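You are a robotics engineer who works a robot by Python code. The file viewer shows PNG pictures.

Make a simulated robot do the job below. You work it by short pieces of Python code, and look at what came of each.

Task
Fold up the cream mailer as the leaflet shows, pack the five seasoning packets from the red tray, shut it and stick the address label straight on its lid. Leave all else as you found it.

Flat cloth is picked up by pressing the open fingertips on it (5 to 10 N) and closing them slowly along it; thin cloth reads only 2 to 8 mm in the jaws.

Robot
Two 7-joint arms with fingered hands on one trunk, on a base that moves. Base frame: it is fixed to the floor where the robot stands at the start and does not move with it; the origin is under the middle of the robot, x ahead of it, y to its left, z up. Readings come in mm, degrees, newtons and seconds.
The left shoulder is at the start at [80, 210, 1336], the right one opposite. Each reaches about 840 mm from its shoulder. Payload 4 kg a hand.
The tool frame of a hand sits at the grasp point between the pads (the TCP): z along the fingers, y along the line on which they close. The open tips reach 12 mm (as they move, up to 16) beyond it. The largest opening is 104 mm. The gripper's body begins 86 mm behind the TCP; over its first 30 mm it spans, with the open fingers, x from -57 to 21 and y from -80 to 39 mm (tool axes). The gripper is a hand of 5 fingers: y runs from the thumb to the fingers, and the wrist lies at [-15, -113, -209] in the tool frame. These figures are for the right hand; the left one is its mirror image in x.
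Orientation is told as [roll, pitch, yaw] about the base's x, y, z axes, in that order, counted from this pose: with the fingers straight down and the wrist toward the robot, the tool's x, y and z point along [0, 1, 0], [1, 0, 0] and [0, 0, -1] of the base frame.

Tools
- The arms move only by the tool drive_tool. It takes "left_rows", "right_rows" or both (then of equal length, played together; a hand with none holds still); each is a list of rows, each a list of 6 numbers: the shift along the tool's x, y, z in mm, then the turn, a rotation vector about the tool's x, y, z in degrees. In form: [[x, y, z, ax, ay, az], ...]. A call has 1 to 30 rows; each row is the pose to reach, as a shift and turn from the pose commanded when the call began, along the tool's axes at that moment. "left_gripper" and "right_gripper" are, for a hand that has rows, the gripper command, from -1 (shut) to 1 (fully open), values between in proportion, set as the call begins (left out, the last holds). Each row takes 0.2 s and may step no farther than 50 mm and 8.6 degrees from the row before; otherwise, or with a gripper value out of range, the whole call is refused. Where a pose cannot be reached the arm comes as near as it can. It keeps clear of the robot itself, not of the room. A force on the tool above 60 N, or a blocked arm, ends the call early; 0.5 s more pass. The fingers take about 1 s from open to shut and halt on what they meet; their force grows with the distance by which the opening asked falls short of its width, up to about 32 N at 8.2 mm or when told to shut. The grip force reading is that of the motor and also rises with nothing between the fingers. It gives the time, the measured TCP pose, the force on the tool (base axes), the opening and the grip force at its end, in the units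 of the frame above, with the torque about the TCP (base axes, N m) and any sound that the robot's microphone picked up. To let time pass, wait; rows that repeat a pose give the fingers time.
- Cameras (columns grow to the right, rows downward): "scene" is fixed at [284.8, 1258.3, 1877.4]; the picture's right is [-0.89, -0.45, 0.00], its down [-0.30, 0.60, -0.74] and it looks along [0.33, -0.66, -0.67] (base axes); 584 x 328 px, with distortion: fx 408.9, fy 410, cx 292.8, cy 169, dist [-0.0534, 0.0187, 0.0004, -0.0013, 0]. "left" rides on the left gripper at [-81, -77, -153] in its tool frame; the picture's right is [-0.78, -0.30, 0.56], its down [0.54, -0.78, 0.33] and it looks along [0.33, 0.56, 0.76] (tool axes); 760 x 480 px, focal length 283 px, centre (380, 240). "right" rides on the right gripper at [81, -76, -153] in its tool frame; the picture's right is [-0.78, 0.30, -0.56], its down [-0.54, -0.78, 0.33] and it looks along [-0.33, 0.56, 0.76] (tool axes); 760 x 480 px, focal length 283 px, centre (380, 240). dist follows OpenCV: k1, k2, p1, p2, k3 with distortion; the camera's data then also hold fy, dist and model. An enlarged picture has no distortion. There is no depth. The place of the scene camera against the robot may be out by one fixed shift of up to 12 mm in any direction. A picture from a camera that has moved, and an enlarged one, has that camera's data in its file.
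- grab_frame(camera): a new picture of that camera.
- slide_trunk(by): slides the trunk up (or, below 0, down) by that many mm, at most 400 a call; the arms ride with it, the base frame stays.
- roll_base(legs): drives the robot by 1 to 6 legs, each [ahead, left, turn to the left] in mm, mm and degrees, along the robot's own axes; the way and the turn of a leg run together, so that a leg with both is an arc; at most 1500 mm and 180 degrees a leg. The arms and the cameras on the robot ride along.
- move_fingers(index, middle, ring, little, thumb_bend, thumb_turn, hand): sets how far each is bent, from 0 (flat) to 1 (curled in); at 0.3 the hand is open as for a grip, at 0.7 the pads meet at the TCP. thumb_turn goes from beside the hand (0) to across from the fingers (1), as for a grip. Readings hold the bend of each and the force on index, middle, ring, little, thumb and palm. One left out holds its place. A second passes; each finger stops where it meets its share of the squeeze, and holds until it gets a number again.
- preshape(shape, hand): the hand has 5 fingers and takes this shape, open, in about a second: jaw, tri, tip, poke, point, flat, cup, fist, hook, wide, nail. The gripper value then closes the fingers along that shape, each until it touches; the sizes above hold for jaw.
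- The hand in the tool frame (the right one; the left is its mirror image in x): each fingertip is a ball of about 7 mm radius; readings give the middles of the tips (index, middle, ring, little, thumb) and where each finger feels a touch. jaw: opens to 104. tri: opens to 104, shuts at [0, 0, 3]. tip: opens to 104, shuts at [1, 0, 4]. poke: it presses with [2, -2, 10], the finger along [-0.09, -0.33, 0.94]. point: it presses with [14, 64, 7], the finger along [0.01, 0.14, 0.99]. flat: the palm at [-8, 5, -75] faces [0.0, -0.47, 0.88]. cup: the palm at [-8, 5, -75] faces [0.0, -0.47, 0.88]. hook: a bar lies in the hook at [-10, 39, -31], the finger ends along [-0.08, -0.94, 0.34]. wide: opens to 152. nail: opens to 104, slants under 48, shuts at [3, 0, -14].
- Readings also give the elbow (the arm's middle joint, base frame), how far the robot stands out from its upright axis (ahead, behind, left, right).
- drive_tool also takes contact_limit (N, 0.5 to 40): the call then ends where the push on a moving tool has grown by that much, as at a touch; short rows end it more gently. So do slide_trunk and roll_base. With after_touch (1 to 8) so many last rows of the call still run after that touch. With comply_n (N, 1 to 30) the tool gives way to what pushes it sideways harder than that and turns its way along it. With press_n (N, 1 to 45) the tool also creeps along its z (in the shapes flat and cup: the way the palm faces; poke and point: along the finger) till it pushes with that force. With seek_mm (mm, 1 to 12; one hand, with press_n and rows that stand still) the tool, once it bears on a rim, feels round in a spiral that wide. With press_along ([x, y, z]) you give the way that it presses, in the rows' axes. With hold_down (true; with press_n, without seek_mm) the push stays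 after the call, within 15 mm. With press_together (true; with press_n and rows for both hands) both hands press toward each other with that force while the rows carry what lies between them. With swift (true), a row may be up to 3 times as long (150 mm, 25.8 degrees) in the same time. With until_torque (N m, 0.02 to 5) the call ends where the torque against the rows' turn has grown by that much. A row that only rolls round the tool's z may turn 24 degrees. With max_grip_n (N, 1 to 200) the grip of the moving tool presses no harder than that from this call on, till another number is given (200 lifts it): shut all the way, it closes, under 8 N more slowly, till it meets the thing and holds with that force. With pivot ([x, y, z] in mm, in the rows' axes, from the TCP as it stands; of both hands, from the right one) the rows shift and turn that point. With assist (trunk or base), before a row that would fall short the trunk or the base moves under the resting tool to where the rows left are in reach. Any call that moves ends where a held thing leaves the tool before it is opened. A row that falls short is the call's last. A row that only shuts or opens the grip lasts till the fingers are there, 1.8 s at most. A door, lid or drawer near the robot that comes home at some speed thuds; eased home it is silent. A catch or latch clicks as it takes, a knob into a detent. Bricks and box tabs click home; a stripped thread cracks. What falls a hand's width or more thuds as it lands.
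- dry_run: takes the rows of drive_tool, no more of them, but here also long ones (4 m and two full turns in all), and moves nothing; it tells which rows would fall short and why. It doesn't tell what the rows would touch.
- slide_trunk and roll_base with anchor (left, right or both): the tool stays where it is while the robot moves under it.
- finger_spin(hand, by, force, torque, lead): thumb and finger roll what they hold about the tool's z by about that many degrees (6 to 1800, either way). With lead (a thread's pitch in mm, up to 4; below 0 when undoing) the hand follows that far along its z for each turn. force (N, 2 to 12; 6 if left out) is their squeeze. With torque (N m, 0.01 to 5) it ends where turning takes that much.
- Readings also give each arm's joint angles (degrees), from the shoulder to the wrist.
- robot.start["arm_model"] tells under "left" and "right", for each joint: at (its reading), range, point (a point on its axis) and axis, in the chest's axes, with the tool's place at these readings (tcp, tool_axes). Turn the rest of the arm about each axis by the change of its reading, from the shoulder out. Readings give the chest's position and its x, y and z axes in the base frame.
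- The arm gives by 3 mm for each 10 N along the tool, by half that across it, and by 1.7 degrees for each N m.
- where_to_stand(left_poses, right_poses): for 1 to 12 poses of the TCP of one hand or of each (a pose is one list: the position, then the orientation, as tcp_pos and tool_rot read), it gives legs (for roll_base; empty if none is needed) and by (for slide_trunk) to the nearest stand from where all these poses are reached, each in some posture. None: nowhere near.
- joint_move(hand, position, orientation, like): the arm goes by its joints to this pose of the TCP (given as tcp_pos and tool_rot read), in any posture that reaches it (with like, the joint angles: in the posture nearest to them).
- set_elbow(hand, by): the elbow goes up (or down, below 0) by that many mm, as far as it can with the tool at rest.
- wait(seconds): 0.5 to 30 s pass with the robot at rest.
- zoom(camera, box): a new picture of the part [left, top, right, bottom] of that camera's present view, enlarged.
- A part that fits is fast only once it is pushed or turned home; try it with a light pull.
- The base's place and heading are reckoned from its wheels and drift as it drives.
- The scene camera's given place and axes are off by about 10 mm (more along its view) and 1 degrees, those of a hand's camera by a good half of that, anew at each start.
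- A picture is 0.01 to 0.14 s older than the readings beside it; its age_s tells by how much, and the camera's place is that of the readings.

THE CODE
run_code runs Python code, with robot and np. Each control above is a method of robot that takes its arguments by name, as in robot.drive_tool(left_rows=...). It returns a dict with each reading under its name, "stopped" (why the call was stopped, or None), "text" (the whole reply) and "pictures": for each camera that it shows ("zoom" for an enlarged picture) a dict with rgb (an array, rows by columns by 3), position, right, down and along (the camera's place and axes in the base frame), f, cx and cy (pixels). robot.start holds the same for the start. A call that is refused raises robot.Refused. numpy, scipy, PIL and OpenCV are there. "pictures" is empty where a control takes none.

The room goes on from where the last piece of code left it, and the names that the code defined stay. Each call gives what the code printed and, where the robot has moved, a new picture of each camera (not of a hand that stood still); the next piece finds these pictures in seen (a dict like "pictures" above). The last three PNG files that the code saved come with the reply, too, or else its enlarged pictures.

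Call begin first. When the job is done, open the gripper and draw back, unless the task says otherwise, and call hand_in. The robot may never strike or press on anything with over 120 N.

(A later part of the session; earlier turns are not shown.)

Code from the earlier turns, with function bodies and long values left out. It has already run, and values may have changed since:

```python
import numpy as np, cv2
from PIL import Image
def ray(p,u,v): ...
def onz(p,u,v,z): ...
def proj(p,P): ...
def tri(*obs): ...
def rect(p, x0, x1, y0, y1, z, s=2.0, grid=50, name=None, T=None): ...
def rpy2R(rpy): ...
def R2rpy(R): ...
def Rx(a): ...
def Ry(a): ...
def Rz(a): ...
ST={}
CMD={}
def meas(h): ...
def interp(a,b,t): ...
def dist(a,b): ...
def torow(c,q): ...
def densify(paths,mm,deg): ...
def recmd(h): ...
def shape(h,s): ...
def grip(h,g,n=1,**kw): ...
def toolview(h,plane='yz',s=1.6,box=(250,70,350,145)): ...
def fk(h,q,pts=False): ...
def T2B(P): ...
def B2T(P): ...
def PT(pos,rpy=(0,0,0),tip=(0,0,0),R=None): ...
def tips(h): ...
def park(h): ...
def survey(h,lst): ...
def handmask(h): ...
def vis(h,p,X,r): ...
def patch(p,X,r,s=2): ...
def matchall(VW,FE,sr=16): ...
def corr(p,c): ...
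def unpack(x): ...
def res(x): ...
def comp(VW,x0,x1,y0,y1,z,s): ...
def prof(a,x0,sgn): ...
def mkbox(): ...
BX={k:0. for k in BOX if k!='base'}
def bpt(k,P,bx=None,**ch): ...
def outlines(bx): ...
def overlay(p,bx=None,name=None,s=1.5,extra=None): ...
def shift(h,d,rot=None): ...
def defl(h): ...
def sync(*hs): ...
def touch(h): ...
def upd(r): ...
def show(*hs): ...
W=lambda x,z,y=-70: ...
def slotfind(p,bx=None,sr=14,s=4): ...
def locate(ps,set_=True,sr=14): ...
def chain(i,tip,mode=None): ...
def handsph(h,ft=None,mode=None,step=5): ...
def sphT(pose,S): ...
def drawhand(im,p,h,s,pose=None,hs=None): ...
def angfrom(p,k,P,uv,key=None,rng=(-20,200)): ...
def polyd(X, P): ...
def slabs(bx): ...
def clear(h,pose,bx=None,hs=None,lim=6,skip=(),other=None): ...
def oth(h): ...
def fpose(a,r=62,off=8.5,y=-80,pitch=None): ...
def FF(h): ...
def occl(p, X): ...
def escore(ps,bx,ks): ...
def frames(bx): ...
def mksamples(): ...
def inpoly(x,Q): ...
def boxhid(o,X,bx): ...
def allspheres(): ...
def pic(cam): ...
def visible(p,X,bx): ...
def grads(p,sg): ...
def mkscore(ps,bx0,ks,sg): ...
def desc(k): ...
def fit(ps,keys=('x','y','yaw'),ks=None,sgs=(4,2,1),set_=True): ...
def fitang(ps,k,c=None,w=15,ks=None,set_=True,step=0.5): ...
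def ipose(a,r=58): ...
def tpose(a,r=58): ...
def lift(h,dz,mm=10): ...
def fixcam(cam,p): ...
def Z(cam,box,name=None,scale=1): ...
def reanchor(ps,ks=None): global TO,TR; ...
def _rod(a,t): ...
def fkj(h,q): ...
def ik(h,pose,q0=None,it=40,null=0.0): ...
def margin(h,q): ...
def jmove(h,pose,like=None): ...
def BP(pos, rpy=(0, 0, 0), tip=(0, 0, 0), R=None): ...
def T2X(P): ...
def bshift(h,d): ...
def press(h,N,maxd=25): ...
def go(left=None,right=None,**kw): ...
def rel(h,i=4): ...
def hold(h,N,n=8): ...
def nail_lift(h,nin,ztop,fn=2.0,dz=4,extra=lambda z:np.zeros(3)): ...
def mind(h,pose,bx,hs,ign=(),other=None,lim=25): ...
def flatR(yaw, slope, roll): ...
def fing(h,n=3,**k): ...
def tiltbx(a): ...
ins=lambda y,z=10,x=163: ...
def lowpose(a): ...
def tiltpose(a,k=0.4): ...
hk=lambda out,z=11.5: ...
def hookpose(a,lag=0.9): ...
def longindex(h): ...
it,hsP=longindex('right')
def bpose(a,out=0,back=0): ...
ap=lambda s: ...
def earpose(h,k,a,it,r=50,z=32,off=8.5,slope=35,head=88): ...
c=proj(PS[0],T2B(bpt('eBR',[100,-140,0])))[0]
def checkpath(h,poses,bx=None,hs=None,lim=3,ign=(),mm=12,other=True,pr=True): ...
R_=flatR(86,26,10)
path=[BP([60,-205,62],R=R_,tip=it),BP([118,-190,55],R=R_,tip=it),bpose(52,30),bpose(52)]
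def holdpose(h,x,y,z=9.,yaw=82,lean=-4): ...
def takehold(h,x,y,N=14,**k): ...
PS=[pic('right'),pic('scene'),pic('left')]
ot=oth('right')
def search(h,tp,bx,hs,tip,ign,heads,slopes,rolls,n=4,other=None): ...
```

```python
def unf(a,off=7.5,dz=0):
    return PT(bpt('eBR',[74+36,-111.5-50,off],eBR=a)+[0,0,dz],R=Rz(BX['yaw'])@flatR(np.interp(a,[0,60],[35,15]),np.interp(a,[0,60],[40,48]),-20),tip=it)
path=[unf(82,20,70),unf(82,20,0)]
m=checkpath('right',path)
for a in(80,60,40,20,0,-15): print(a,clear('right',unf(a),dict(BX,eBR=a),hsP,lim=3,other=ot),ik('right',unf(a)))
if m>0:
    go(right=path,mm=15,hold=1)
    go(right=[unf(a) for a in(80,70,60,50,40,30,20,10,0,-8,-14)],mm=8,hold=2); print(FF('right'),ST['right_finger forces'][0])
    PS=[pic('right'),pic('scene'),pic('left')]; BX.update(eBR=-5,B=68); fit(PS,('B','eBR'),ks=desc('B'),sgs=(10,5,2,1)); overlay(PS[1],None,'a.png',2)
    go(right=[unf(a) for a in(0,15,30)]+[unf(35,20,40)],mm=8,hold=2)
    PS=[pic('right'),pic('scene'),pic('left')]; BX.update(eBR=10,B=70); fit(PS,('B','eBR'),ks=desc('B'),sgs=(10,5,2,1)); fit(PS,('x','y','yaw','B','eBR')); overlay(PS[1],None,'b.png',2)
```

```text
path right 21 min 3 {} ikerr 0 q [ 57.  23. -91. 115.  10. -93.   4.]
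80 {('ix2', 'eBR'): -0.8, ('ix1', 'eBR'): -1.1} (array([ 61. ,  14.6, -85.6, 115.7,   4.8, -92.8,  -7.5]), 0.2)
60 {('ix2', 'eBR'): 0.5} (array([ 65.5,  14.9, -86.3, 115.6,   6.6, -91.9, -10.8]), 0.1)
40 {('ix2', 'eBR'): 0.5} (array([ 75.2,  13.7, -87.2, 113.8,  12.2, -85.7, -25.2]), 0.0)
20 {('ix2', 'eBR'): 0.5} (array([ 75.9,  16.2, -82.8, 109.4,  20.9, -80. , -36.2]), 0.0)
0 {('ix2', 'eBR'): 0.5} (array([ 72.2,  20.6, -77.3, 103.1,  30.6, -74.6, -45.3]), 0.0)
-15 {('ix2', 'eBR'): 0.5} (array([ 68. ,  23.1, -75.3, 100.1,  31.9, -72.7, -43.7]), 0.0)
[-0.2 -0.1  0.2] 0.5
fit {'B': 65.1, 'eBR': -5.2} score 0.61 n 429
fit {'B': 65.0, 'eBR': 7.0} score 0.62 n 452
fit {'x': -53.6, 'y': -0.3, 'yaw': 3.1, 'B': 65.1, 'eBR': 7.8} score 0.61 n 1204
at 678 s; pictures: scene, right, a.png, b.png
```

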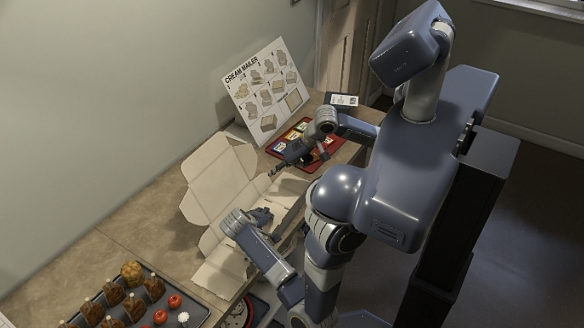

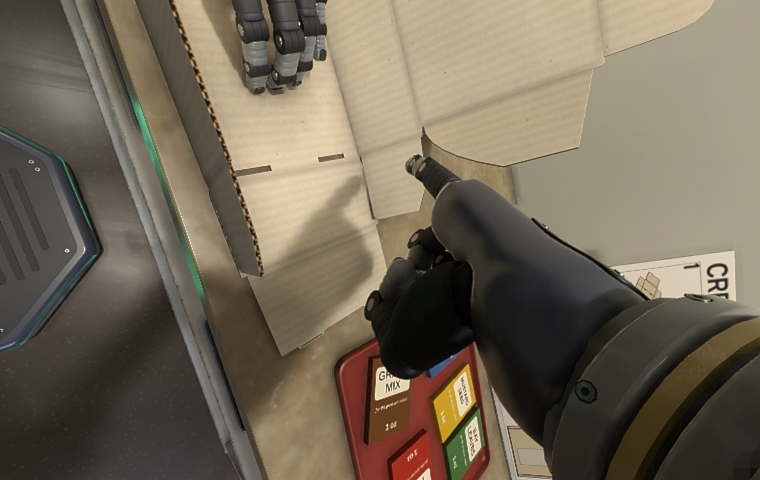

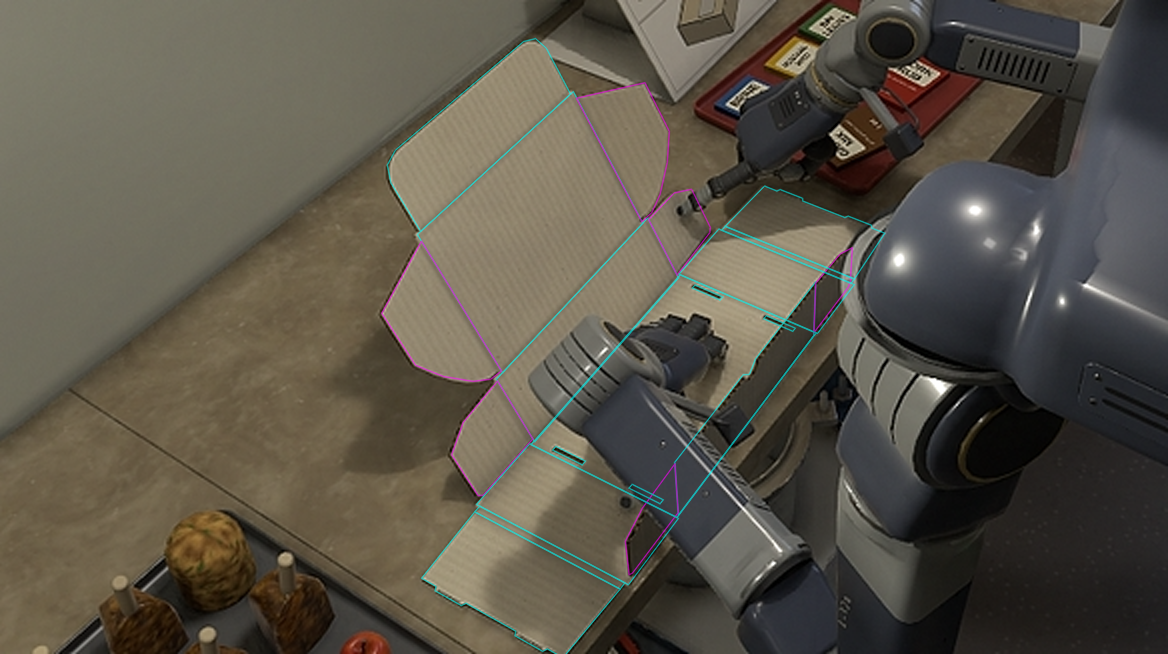

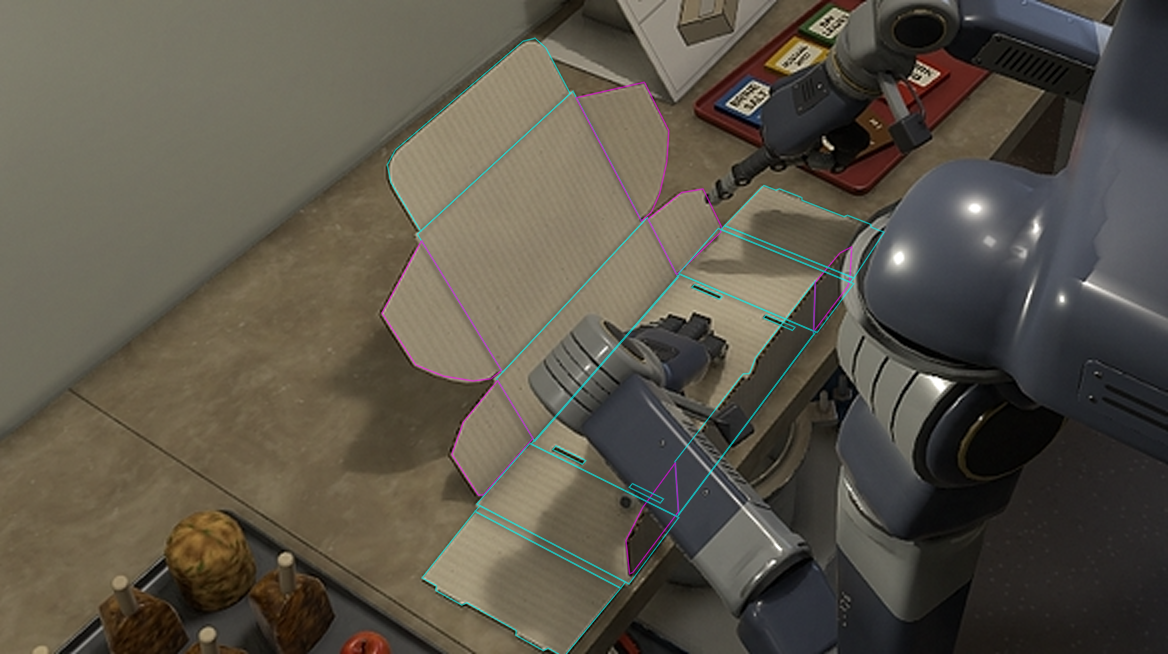

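```python
R_=flatR(86,26,10)
path=[BP([40,-215,80],R=flatR(70,32,0),tip=it),BP([112,-200,60],R=R_,tip=it),bpose(54,40),bpose(54)]
if checkpath('right',path)>0:
    go(right=path,mm=15,hold=1)
    go(right=[bpose(a) for a in(62,70,78,86,94,102,109,116)],mm=5,deg=3,hold=2); print(FF('right'),ST['right_finger forces'][0],FF('left'))
    PS=[pic('right'),pic('left')]; BX.update(B=110); fit(PS,('B','eBR'),ks=desc('B'),sgs=(6,3,1),set_=False); Z('scene',[140,120,330,300],'a.png',2)
    upd(robot.wait(seconds=22)); print(FF('right'),ST['right_finger forces'][0])
    go(right=[bpose(a) for a in(108,100,92,84,76)],mm=4,deg=3,hold=3); print(FF('right'),ST['right_finger forces'][0])
    PS=[pic('right'),pic('scene'),pic('left')]; BX.update(B=91); fit(PS,('B','eBR'),ks=desc('B'),sgs=(10,5,2,1)); fit(PS,('x','y','yaw','B','eBR','lid')); overlay(PS[1],None,'b.png',2)
```

```text
path right 28 min 3 {} ikerr 0.2 q [ 31.  54. -64.  40.  97. -79. -84.]
[ 2.7 -0.2  2.1] 1.9 [-1.7  0.6 15.2]
fit {'B': 111.6, 'eBR': 6.2} score 0.61 n 120
[2.6 0.3 0.8] 1.6
[ 0.   0.1 -0.3] 0.0
fit {'B': 88.3, 'eBR': 17.8} score 0.47 n 471
fit {'x': -56.8, 'y': -1.3, 'yaw': 1.6, 'B': 87.7, 'eBR': 9.6, 'lid': -1.2} score 0.57 n 1281
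at 713 s; pictures: scene, right, a.png, b.png
```

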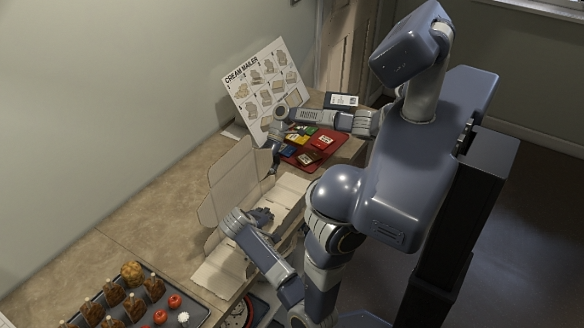

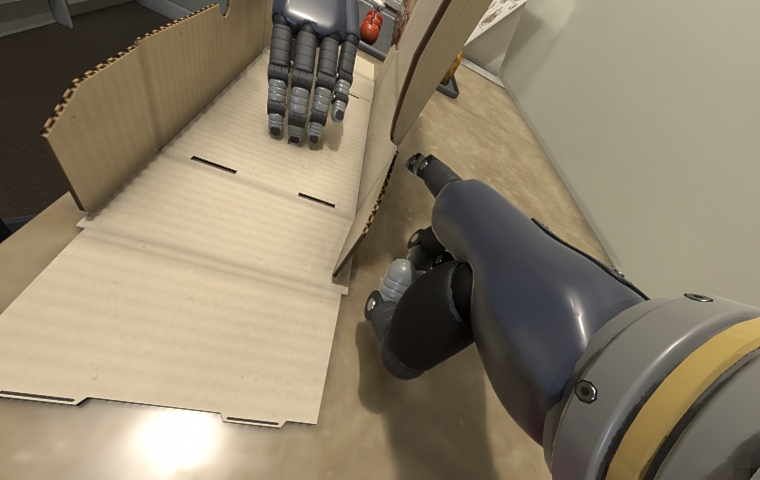

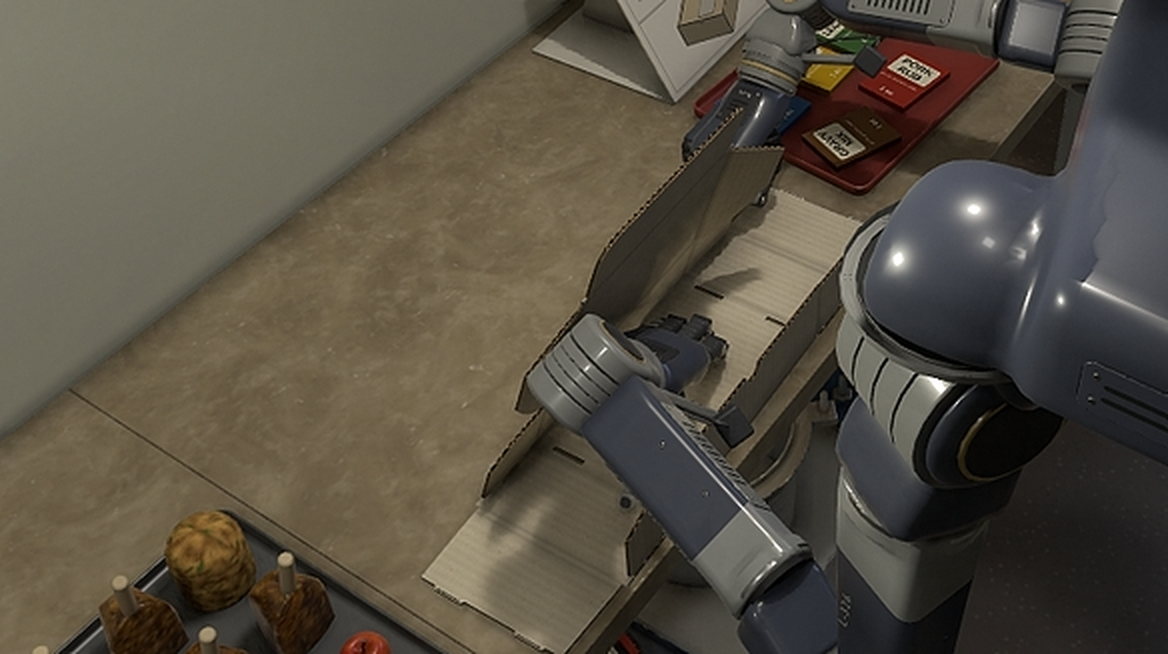

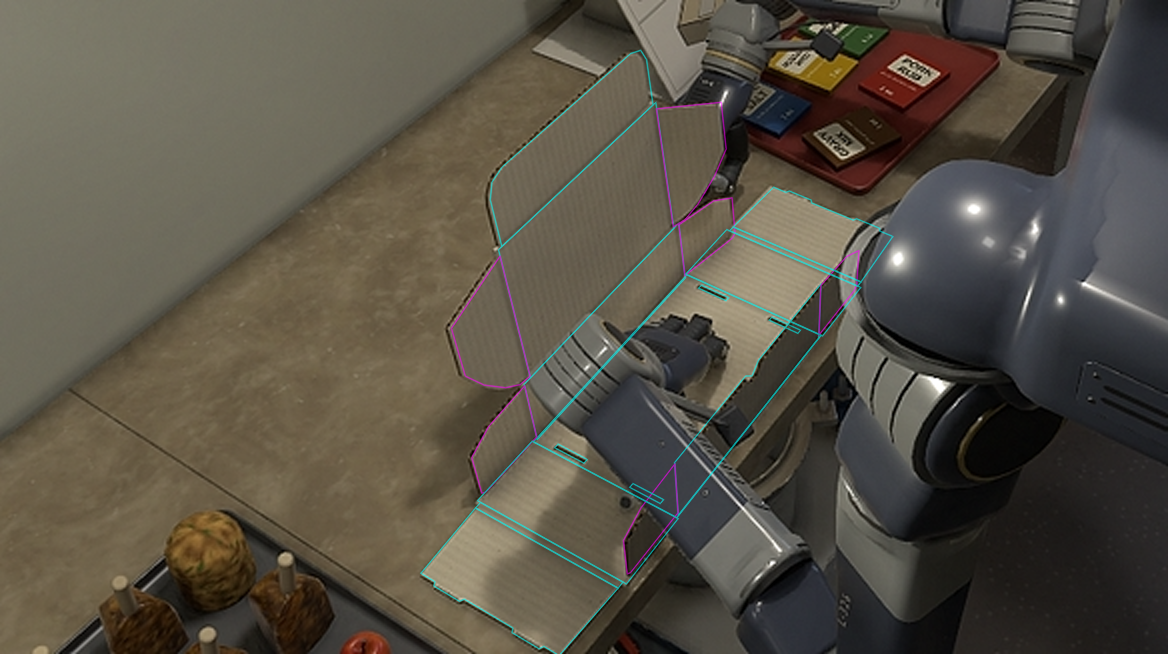

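```python
def epath(h,k,a,it):
    return earpose(h,k,a,it,r=np.interp(a,[0,70,120],[44,36,48]),z=np.interp(a,[0,70,120],[26,24,16]),slope=42)
path=[BP([100,-150,50],R=flatR(87,32,5),tip=it),epath('right','eBR',-12,it)]
m=checkpath('right',path)
for a in(10,40,70,95,120): print(a,clear('right',epath('right','eBR',a,it),dict(BX,eBR=a),hsP,lim=4,other=oth('right')))
if m>0:
    go(right=path,mm=12,hold=1)
    go(right=[epath('right','eBR',a,it) for a in range(0,91,10)],mm=8,hold=2); print(FF('right'),ST['right_finger forces'][0])
    PS=[pic('right'),pic('scene'),pic('left')]; BX.update(eBR=86); fit(PS,('B','eBR'),ks=desc('B'),sgs=(6,3,1)); overlay(PS[0],None,'a.png')
    go(right=[epath('right','eBR',a,it) for a in(98,106,114)],mm=8,hold=2); print(FF('right'),ST['right_finger forces'][0])
    PS=[pic('right'),pic('scene'),pic('left')]; BX.update(eBR=110); fit(PS,('B','eBR'),ks=desc('B'),sgs=(6,3,1)); overlay(PS[0],None,'b.png')
```

```text
path right 9 min 3 {} ikerr 0.2 q [ 41.  56. -71.  57.  81. -80. -82.]
10 {('ix2', 'eBR'): 0.0, ('ix1', 'eBR'): 1.0, ('ix0', 'eBR'): 3.6}
40 {('ix2', 'eBR'): 0.0}
70 {('ix2', 'eBR'): 0.0}
95 {('ix2', 'eBR'): 0.0}
120 {('ix2', 'eBR'): 0.0}
[ 0.1 -1.1 -0.4] 0.9
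fit {'B': 79.3, 'eBR': 89.0} score 0.41 n 438
[-0.2 -0.4  0.1] 0.6
fit {'B': 77.4, 'eBR': 110.4} score 0.49 n 440
at 723 s; pictures: scene, right, a.png, b.png
```

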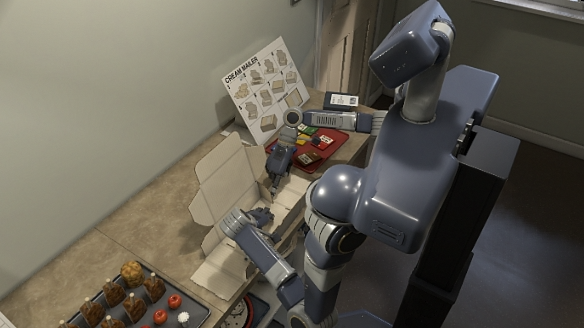

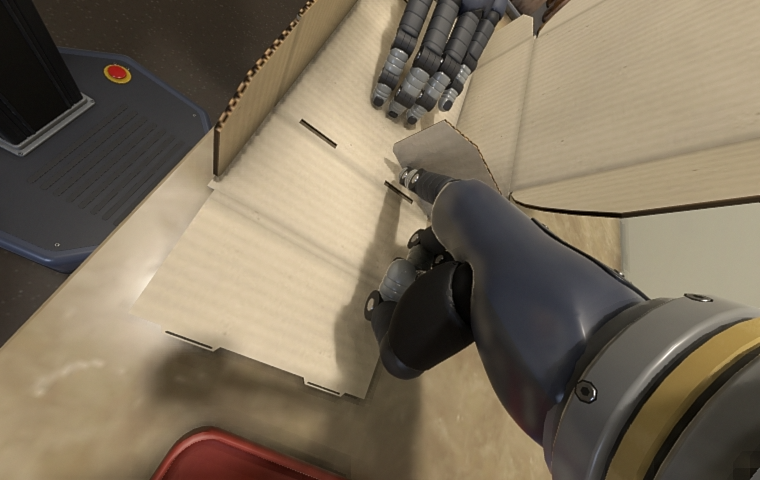

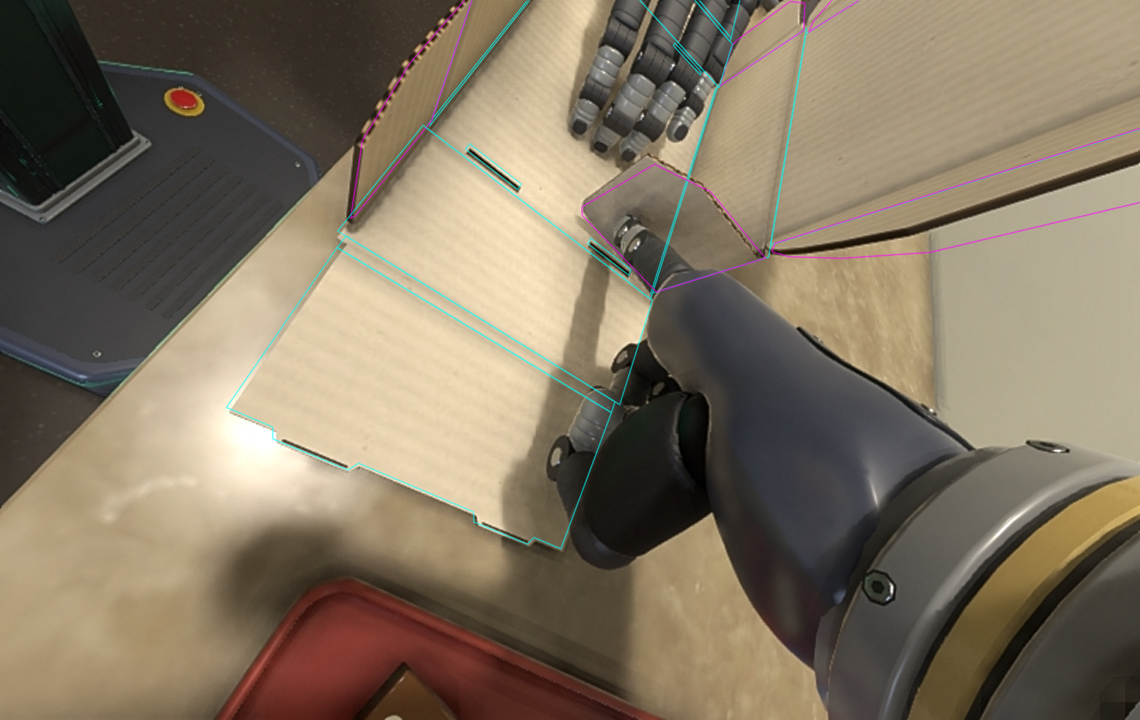

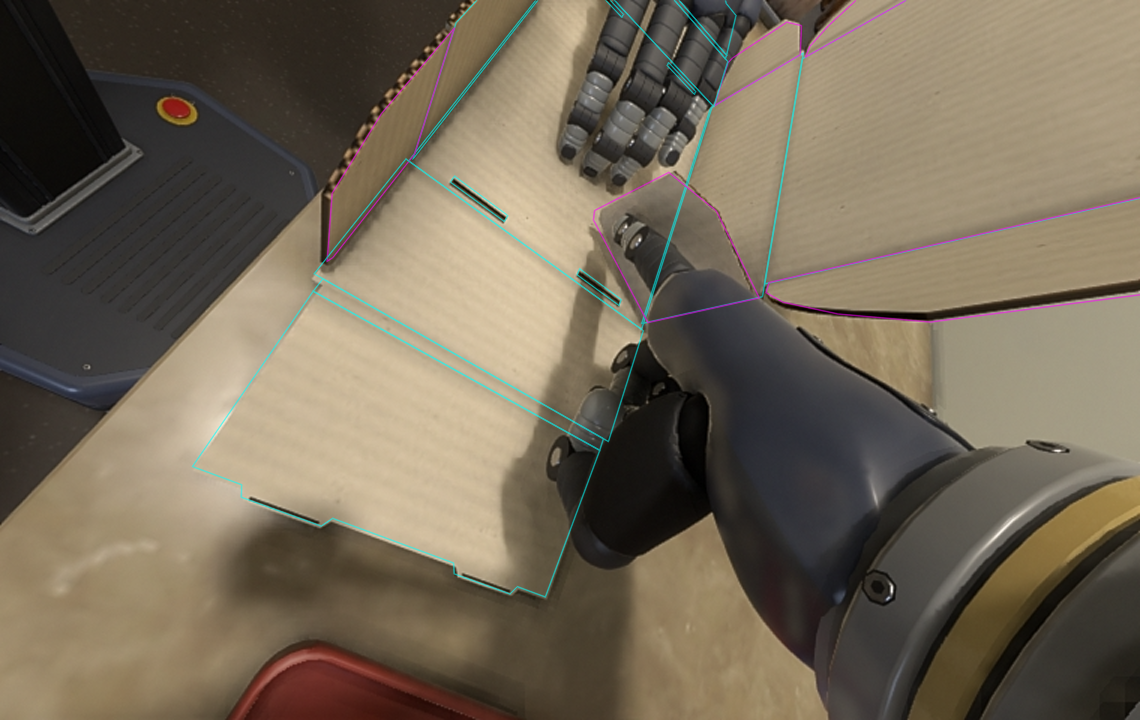

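```python
ps=Z('scene',[215,105,325,205]); im=overlay(ps,None,None,2); drawhand(im,ps,'right',2); Image.fromarray(im).save('a.png')
p=PS[2]; im=overlay(p,None,None,1.5); drawhand(im,p,'right',1.5); Image.fromarray(im).save('b.png')
print(clear('right',meas('right'),lim=25),clear('right',epath('right','eBR',90,it),dict(BX,B=87.7,eBR=90),lim=25))
```

```text
{('ix2', 'base'): 22.2, ('ix2', 'eBR'): -0.3, ('ix1', 'eBR'): 13.5, ('lt0', 'DR'): 20.4, ('palm', 'DR'): 15.2, ('rg0', 'DR'): 16.7, ('ix2', 'table'): 23.7} {('ix2', 'base'): 24.4, ('ix2', 'eBR'): -2.3, ('ix1', 'eBR'): 12.1, ('ix2', 'SR'): 24.3}
at 723 s; pictures: a.png, b.png
```

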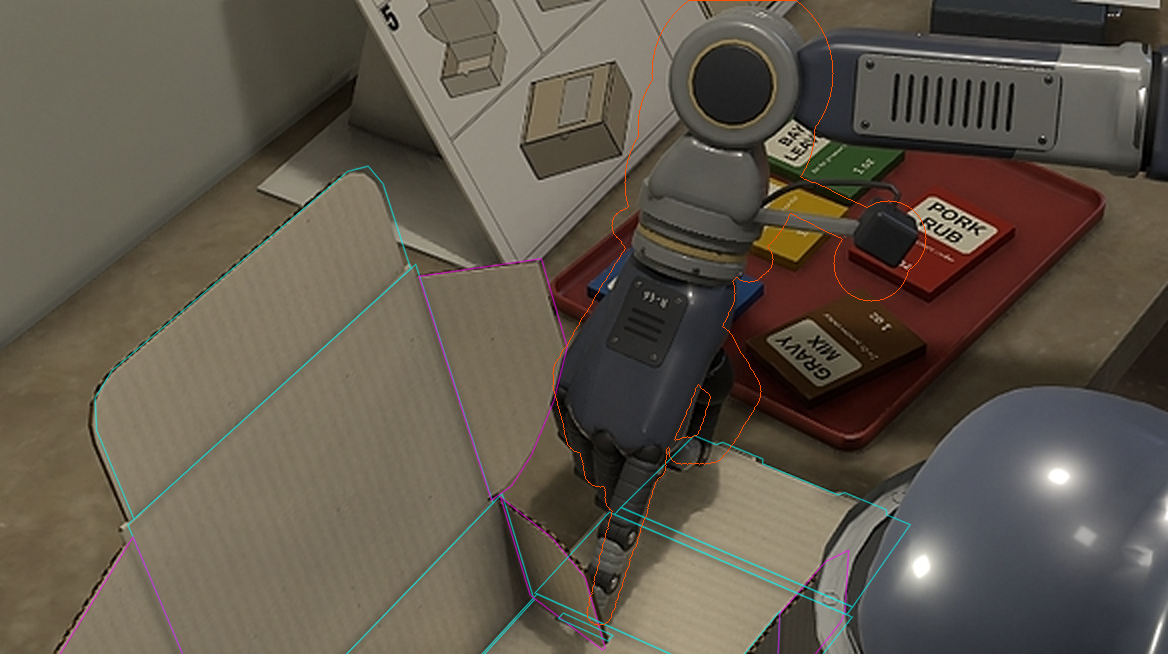

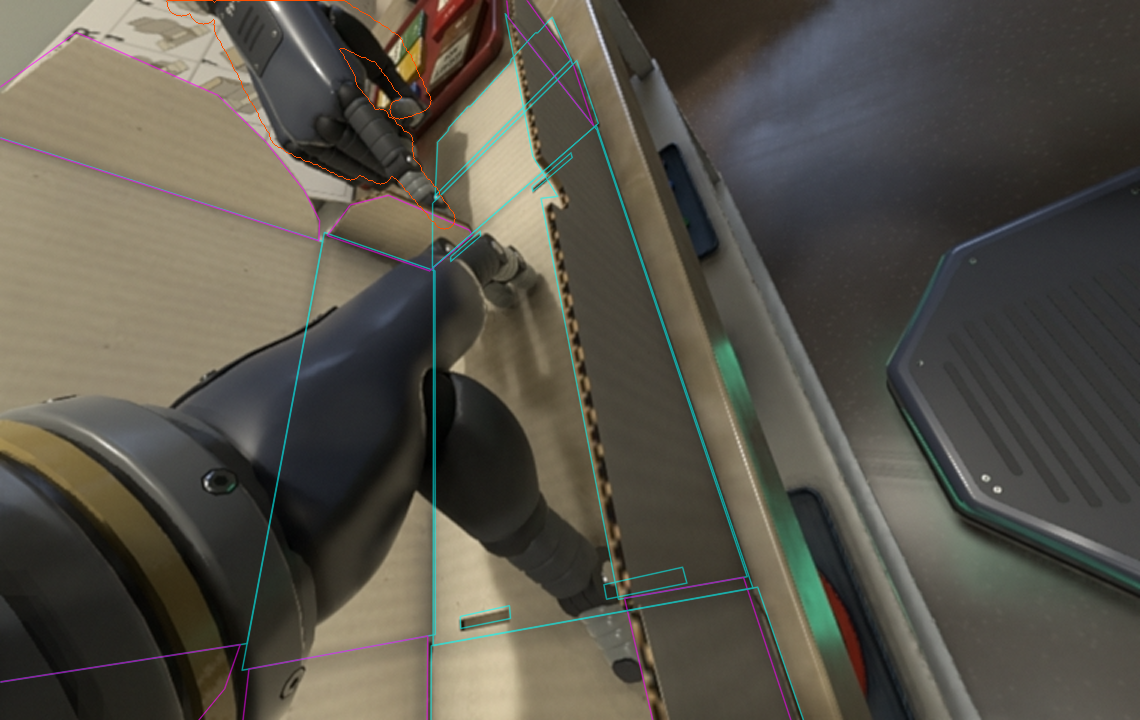

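```python
BX['B']=90.
def ep(h,k,a,r,z): return earpose(h,k,a,it,r=r,z=z,slope=42)
go(right=[ep('right','eBR',114,46,22),ep('right','eBR',117,48,15)],mm=3,hold=2); print(FF('right'),ST['right_finger forces'][0],T2X(tips('right')[0]))
def scan(ps,keys,grid,ks):
    import itertools
    best=None
    for v in itertools.product(*grid):
        b=dict(BX,**dict(zip(keys,v))); f,n=mkscore(ps,b,ks,3); s=f(b)
        if best is None or s>best[0]: best=(s,v)
    BX.update(zip(keys,map(float,best[1]))); return best
PS=[pic('right'),pic('scene'),pic('left')]; BX.update(eBR=112); print(scan(PS,['B'],[np.arange(70,96,1.5)],desc('B'))); fit(PS,('B','eBR'),ks=desc('B'),sgs=(3,1)); overlay(PS[0],None,'a.png');
```

```text
[-0.3 -0.6 -0.1] 1.0 [ 34.6 -94.7  20.6]
(0.5147566740296411, (77.5,))
fit {'B': 76.9, 'eBR': 119.1} score 0.54 n 430
at 726 s; pictures: scene, right, a.png
```

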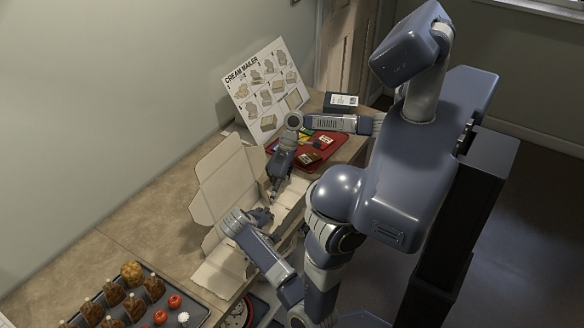

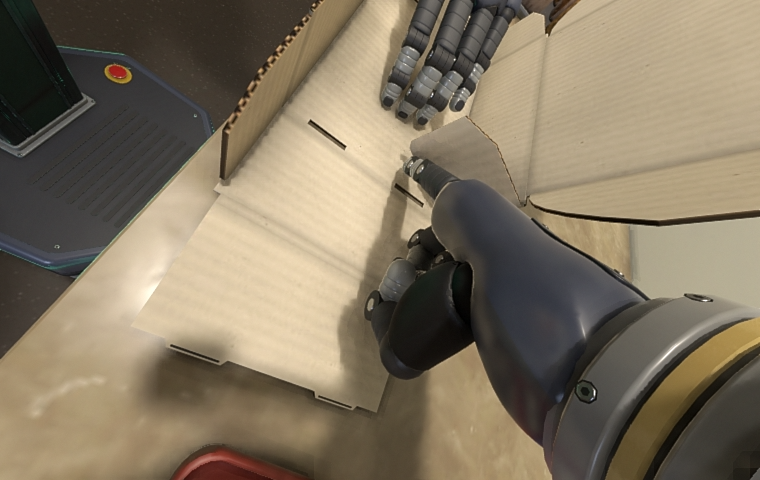

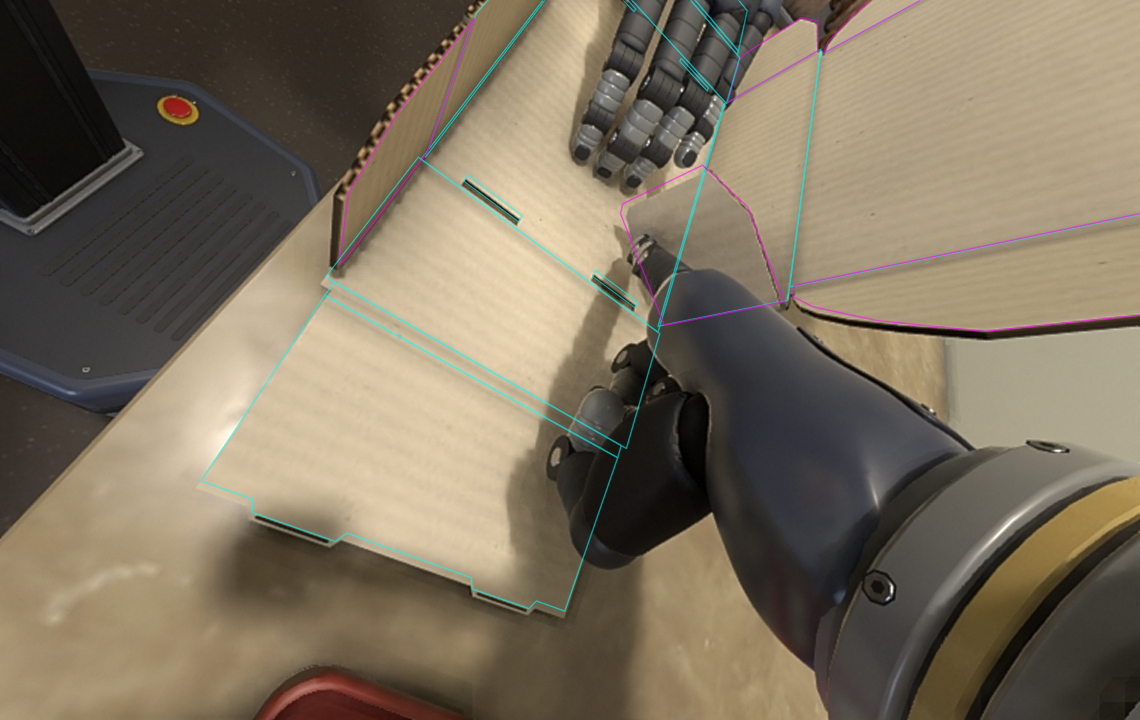

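```python
upd(robot.wait(seconds=5))
BX['B']=88.
go(right=[ep('right','eBR',a,46,20) for a in(108,98,88,76)],mm=6,hold=3)
def PICS(): return [pic('right'),pic('scene'),pic('left')]
PS=PICS(); BX.update(eBR=92); scan(PS,['B'],[np.arange(70,92,1.5)],desc('B')); fitang(PS,'eBR',92); fit(PS,('x','y','yaw','B','eBR')); fitang(PS,'F'); overlay(PS[0],None,'a.png')
path=[bshift('right',[0,-40,10]),BP([-10,-222,40],R=flatR(88,42,0),tip=it),BP([-100,-215,36],R=flatR(88,42,0),tip=it),ep('right','eFR',-14,44,26)]
m=checkpath('right',path)
if m>0:
    go(right=path,mm=15,hold=1)
    go(right=[ep('right','eFR',a,np.interp(a,[0,70,120],[44,38,48]),24) for a in range(0,91,10)],mm=8,hold=2); print(FF('right'),ST['right_finger forces'][0])
    PS=PICS(); BX.update(eFR=86); fit(PS,('F','eFR'),ks=desc('F'),sgs=(4,2,1)); overlay(PS[0],None,'b.png')
```

```text
fit eBR 95.5 score 0.30 med 0.17 n 117
fit {'x': -56.6, 'y': -2.7, 'yaw': 1.8, 'B': 76.9, 'eBR': 95.9} score 0.52 n 1086
fit F 89.5 score 0.56 med 0.25 n 233
path right 24 min 3 {} ikerr 0.2 q [ 86.  39. -94. 101.  68. -88. -75.]
[ 0.  -0.9 -0.1] 1.0
fit {'F': 89.3, 'eFR': 79.9} score 0.48 n 251
at 741 s; pictures: scene, right, a.png, b.png
```

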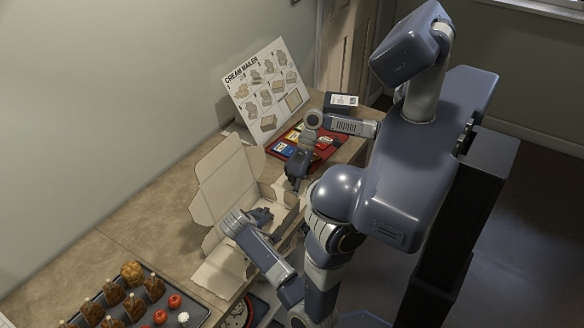

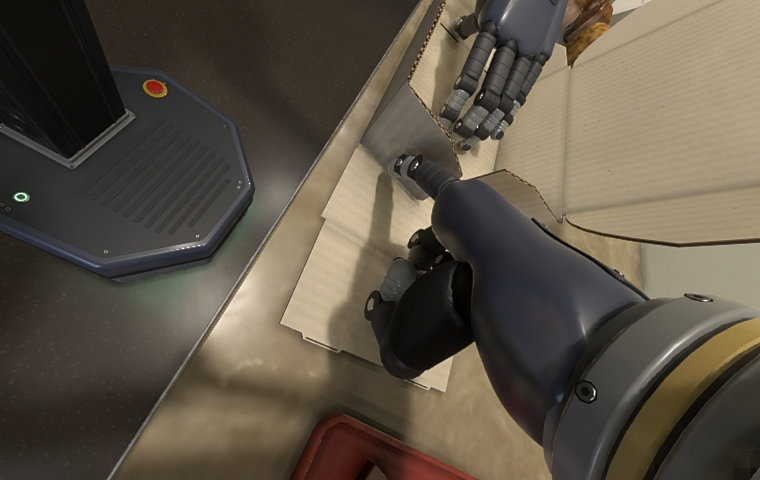

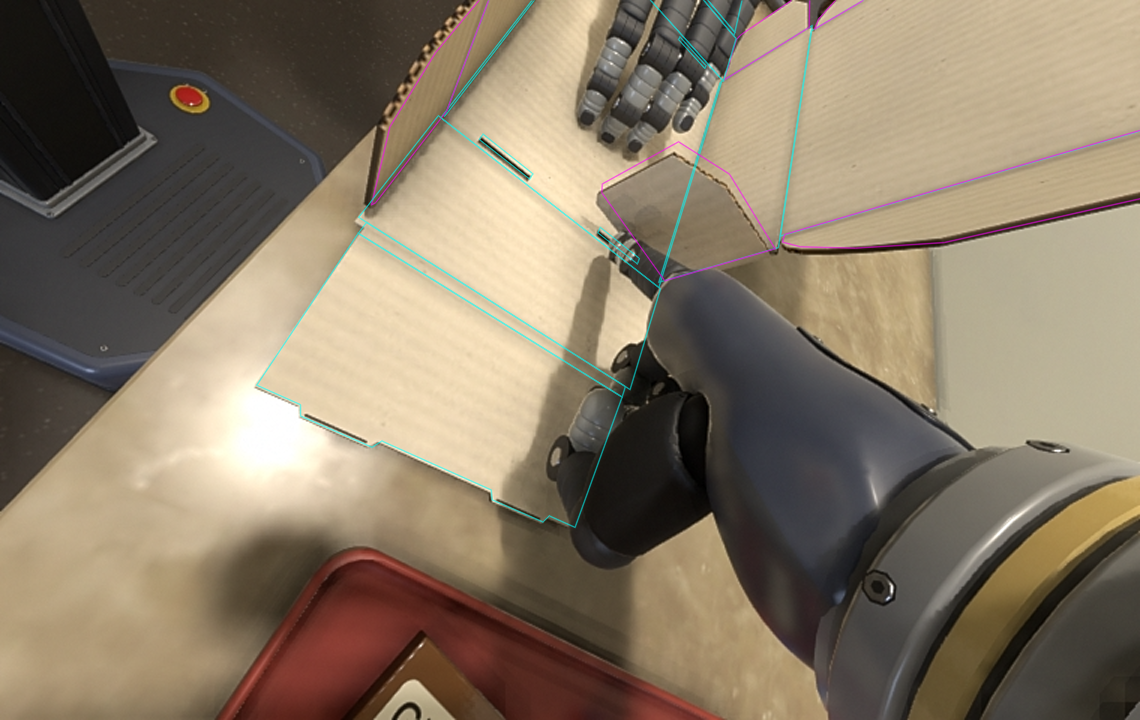

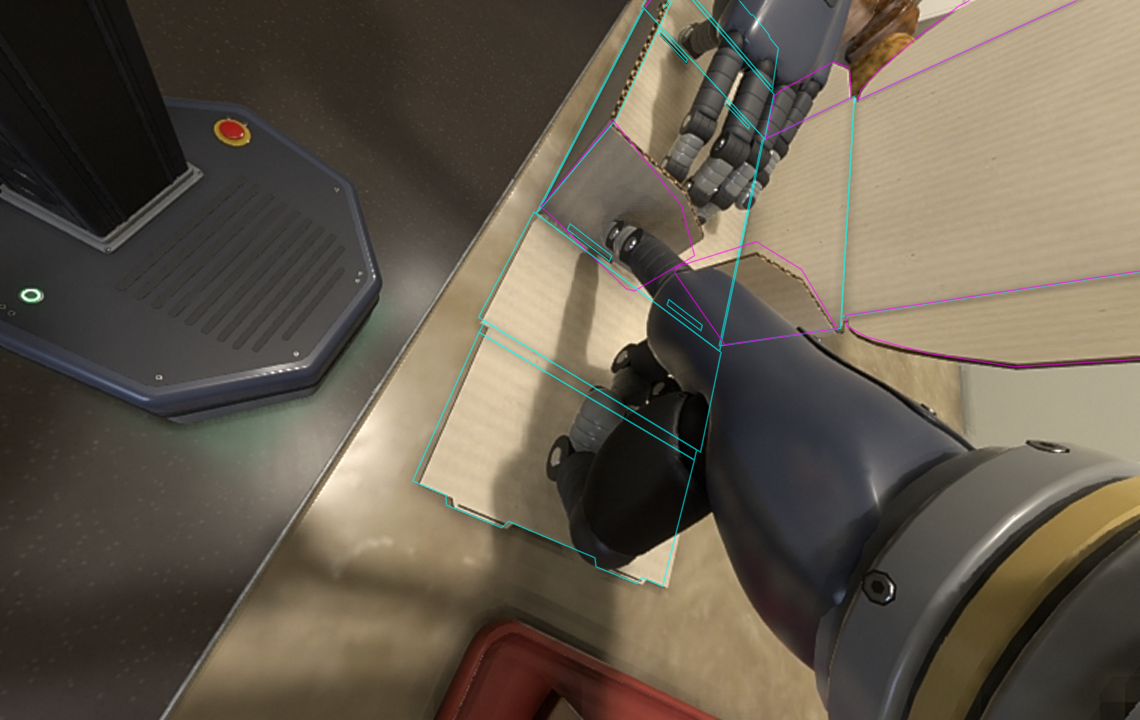

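```python
BX['eBR']=89.5
go(right=[ep('right','eFR',a,np.interp(a,[0,70,120],[44,38,48]),np.interp(a,[90,122],[24,19])) for a in(98,106,114,123)],mm=6,hold=2); print(FF('right'),ST['right_finger forces'][0])
upd(robot.wait(seconds=7)); p=pic('right'); overlay(p,dict(BX,eFR=118),'a.png')
go(right=[ep('right','eFR',a,46,22) for a in(110,100,88,74)],mm=6,hold=1)
go(right=BP([-30,-190,85],R=flatR(80,45,0),tip=it),mm=15,hold=2)
PS=PICS(); BX.update(eFR=90); fitang(PS,'F',85,w=10,ks=['F','eFL']); fitang(PS,'eFR',90,w=12); fitang(PS,'eBR',90,w=10); fit(PS,('x','y','yaw','B','F','eFR','eBR'),sgs=(2,1)); overlay(PS[0],None,'b.png');
```

```text
[ 0.2 -0.6  0.2] 0.8
fit F 84.5 score 0.58 med 0.28 n 142
fit eFR 97.0 score 0.55 med 0.30 n 122
fit eBR 94.5 score 0.49 med 0.31 n 115
fit {'x': -55.9, 'y': -0.1, 'yaw': 2.2, 'B': 77.4, 'F': 83.9, 'eFR': 95.9, 'eBR': 91.4} score 0.59 n 1197
at 756 s; pictures: scene, right, a.png, b.png
```

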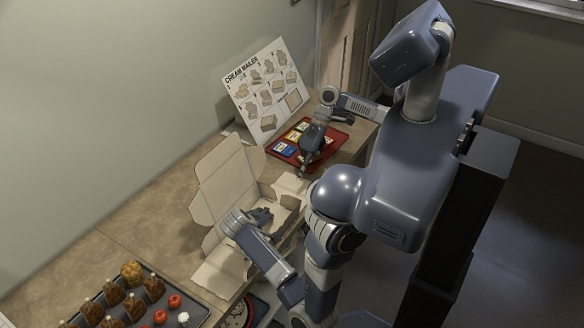

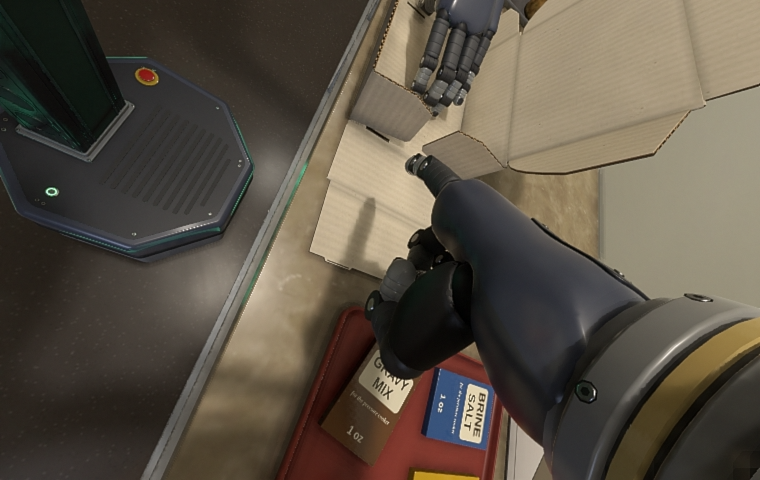

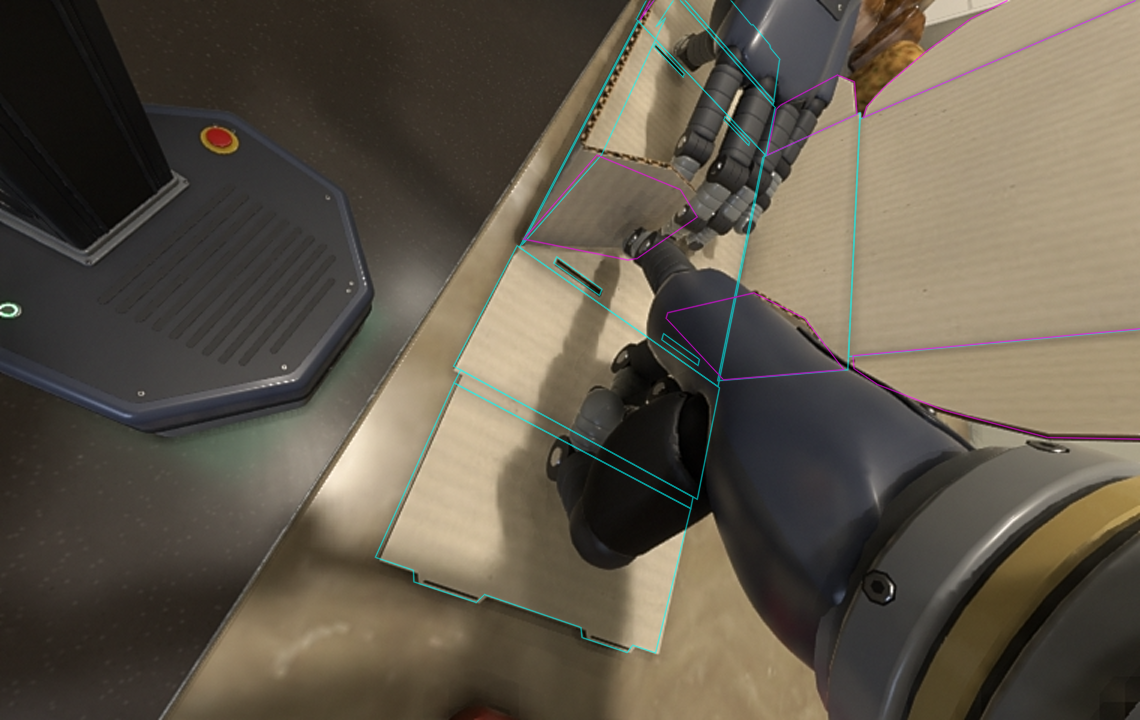

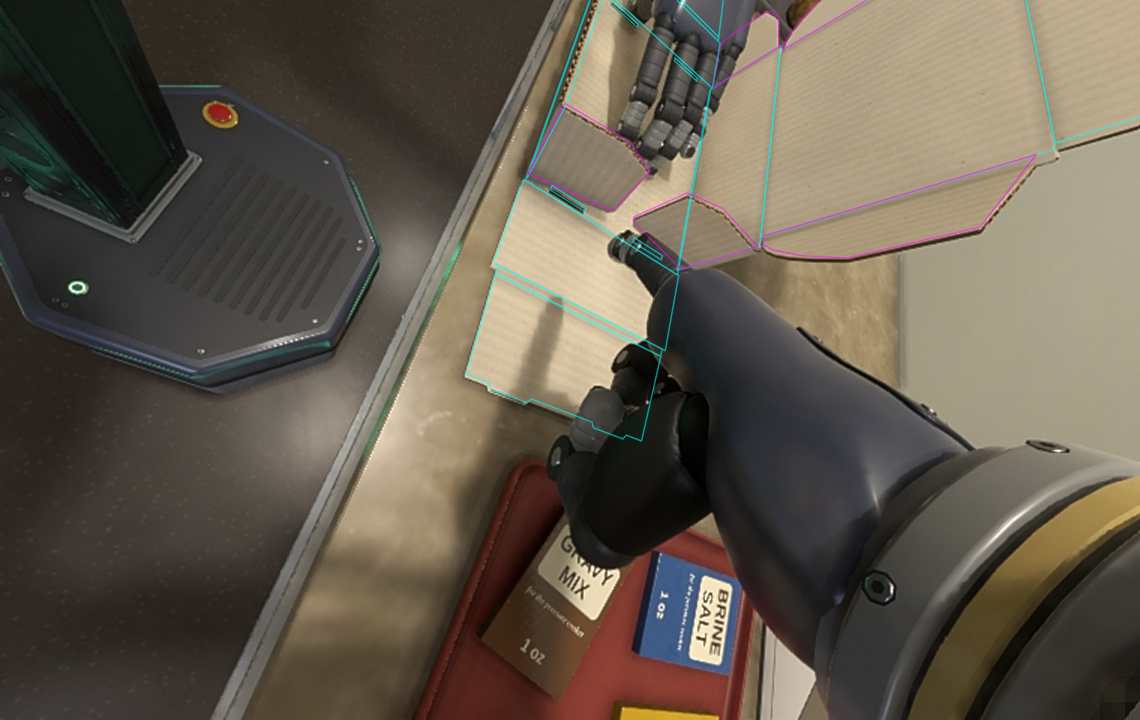

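```python
ps=PICS()
print(BX)
overlay(ps[0],BX,'o0.png',1.5);overlay(ps[1],BX,'o1.png',1);overlay(ps[2],BX,'o2.png',1.5)
```

```text
{'F': 83.93133975293527, 'B': 77.42513343099108, 'lid': -1.1742577373903942, 'tuck': 0.0, 'eFL': 0.0, 'eBL': 0.0, 'SL': 0.0, 'TL': 0.0, 'IL': 0.0, 'DL': 0.0, 'eFR': 95.9207982090646, 'eBR': 91.39622281601581, 'SR': 0.0, 'TR': 0.0, 'IR': 0.0, 'DR': 25.344694777602186, 'x': -55.85969622513907, 'y': -0.08001613616388083, 'yaw': 2.1828279629418015, 'z': 0, 'tilt': 0}
at 756 s; pictures: o0.png, o1.png, o2.png
```

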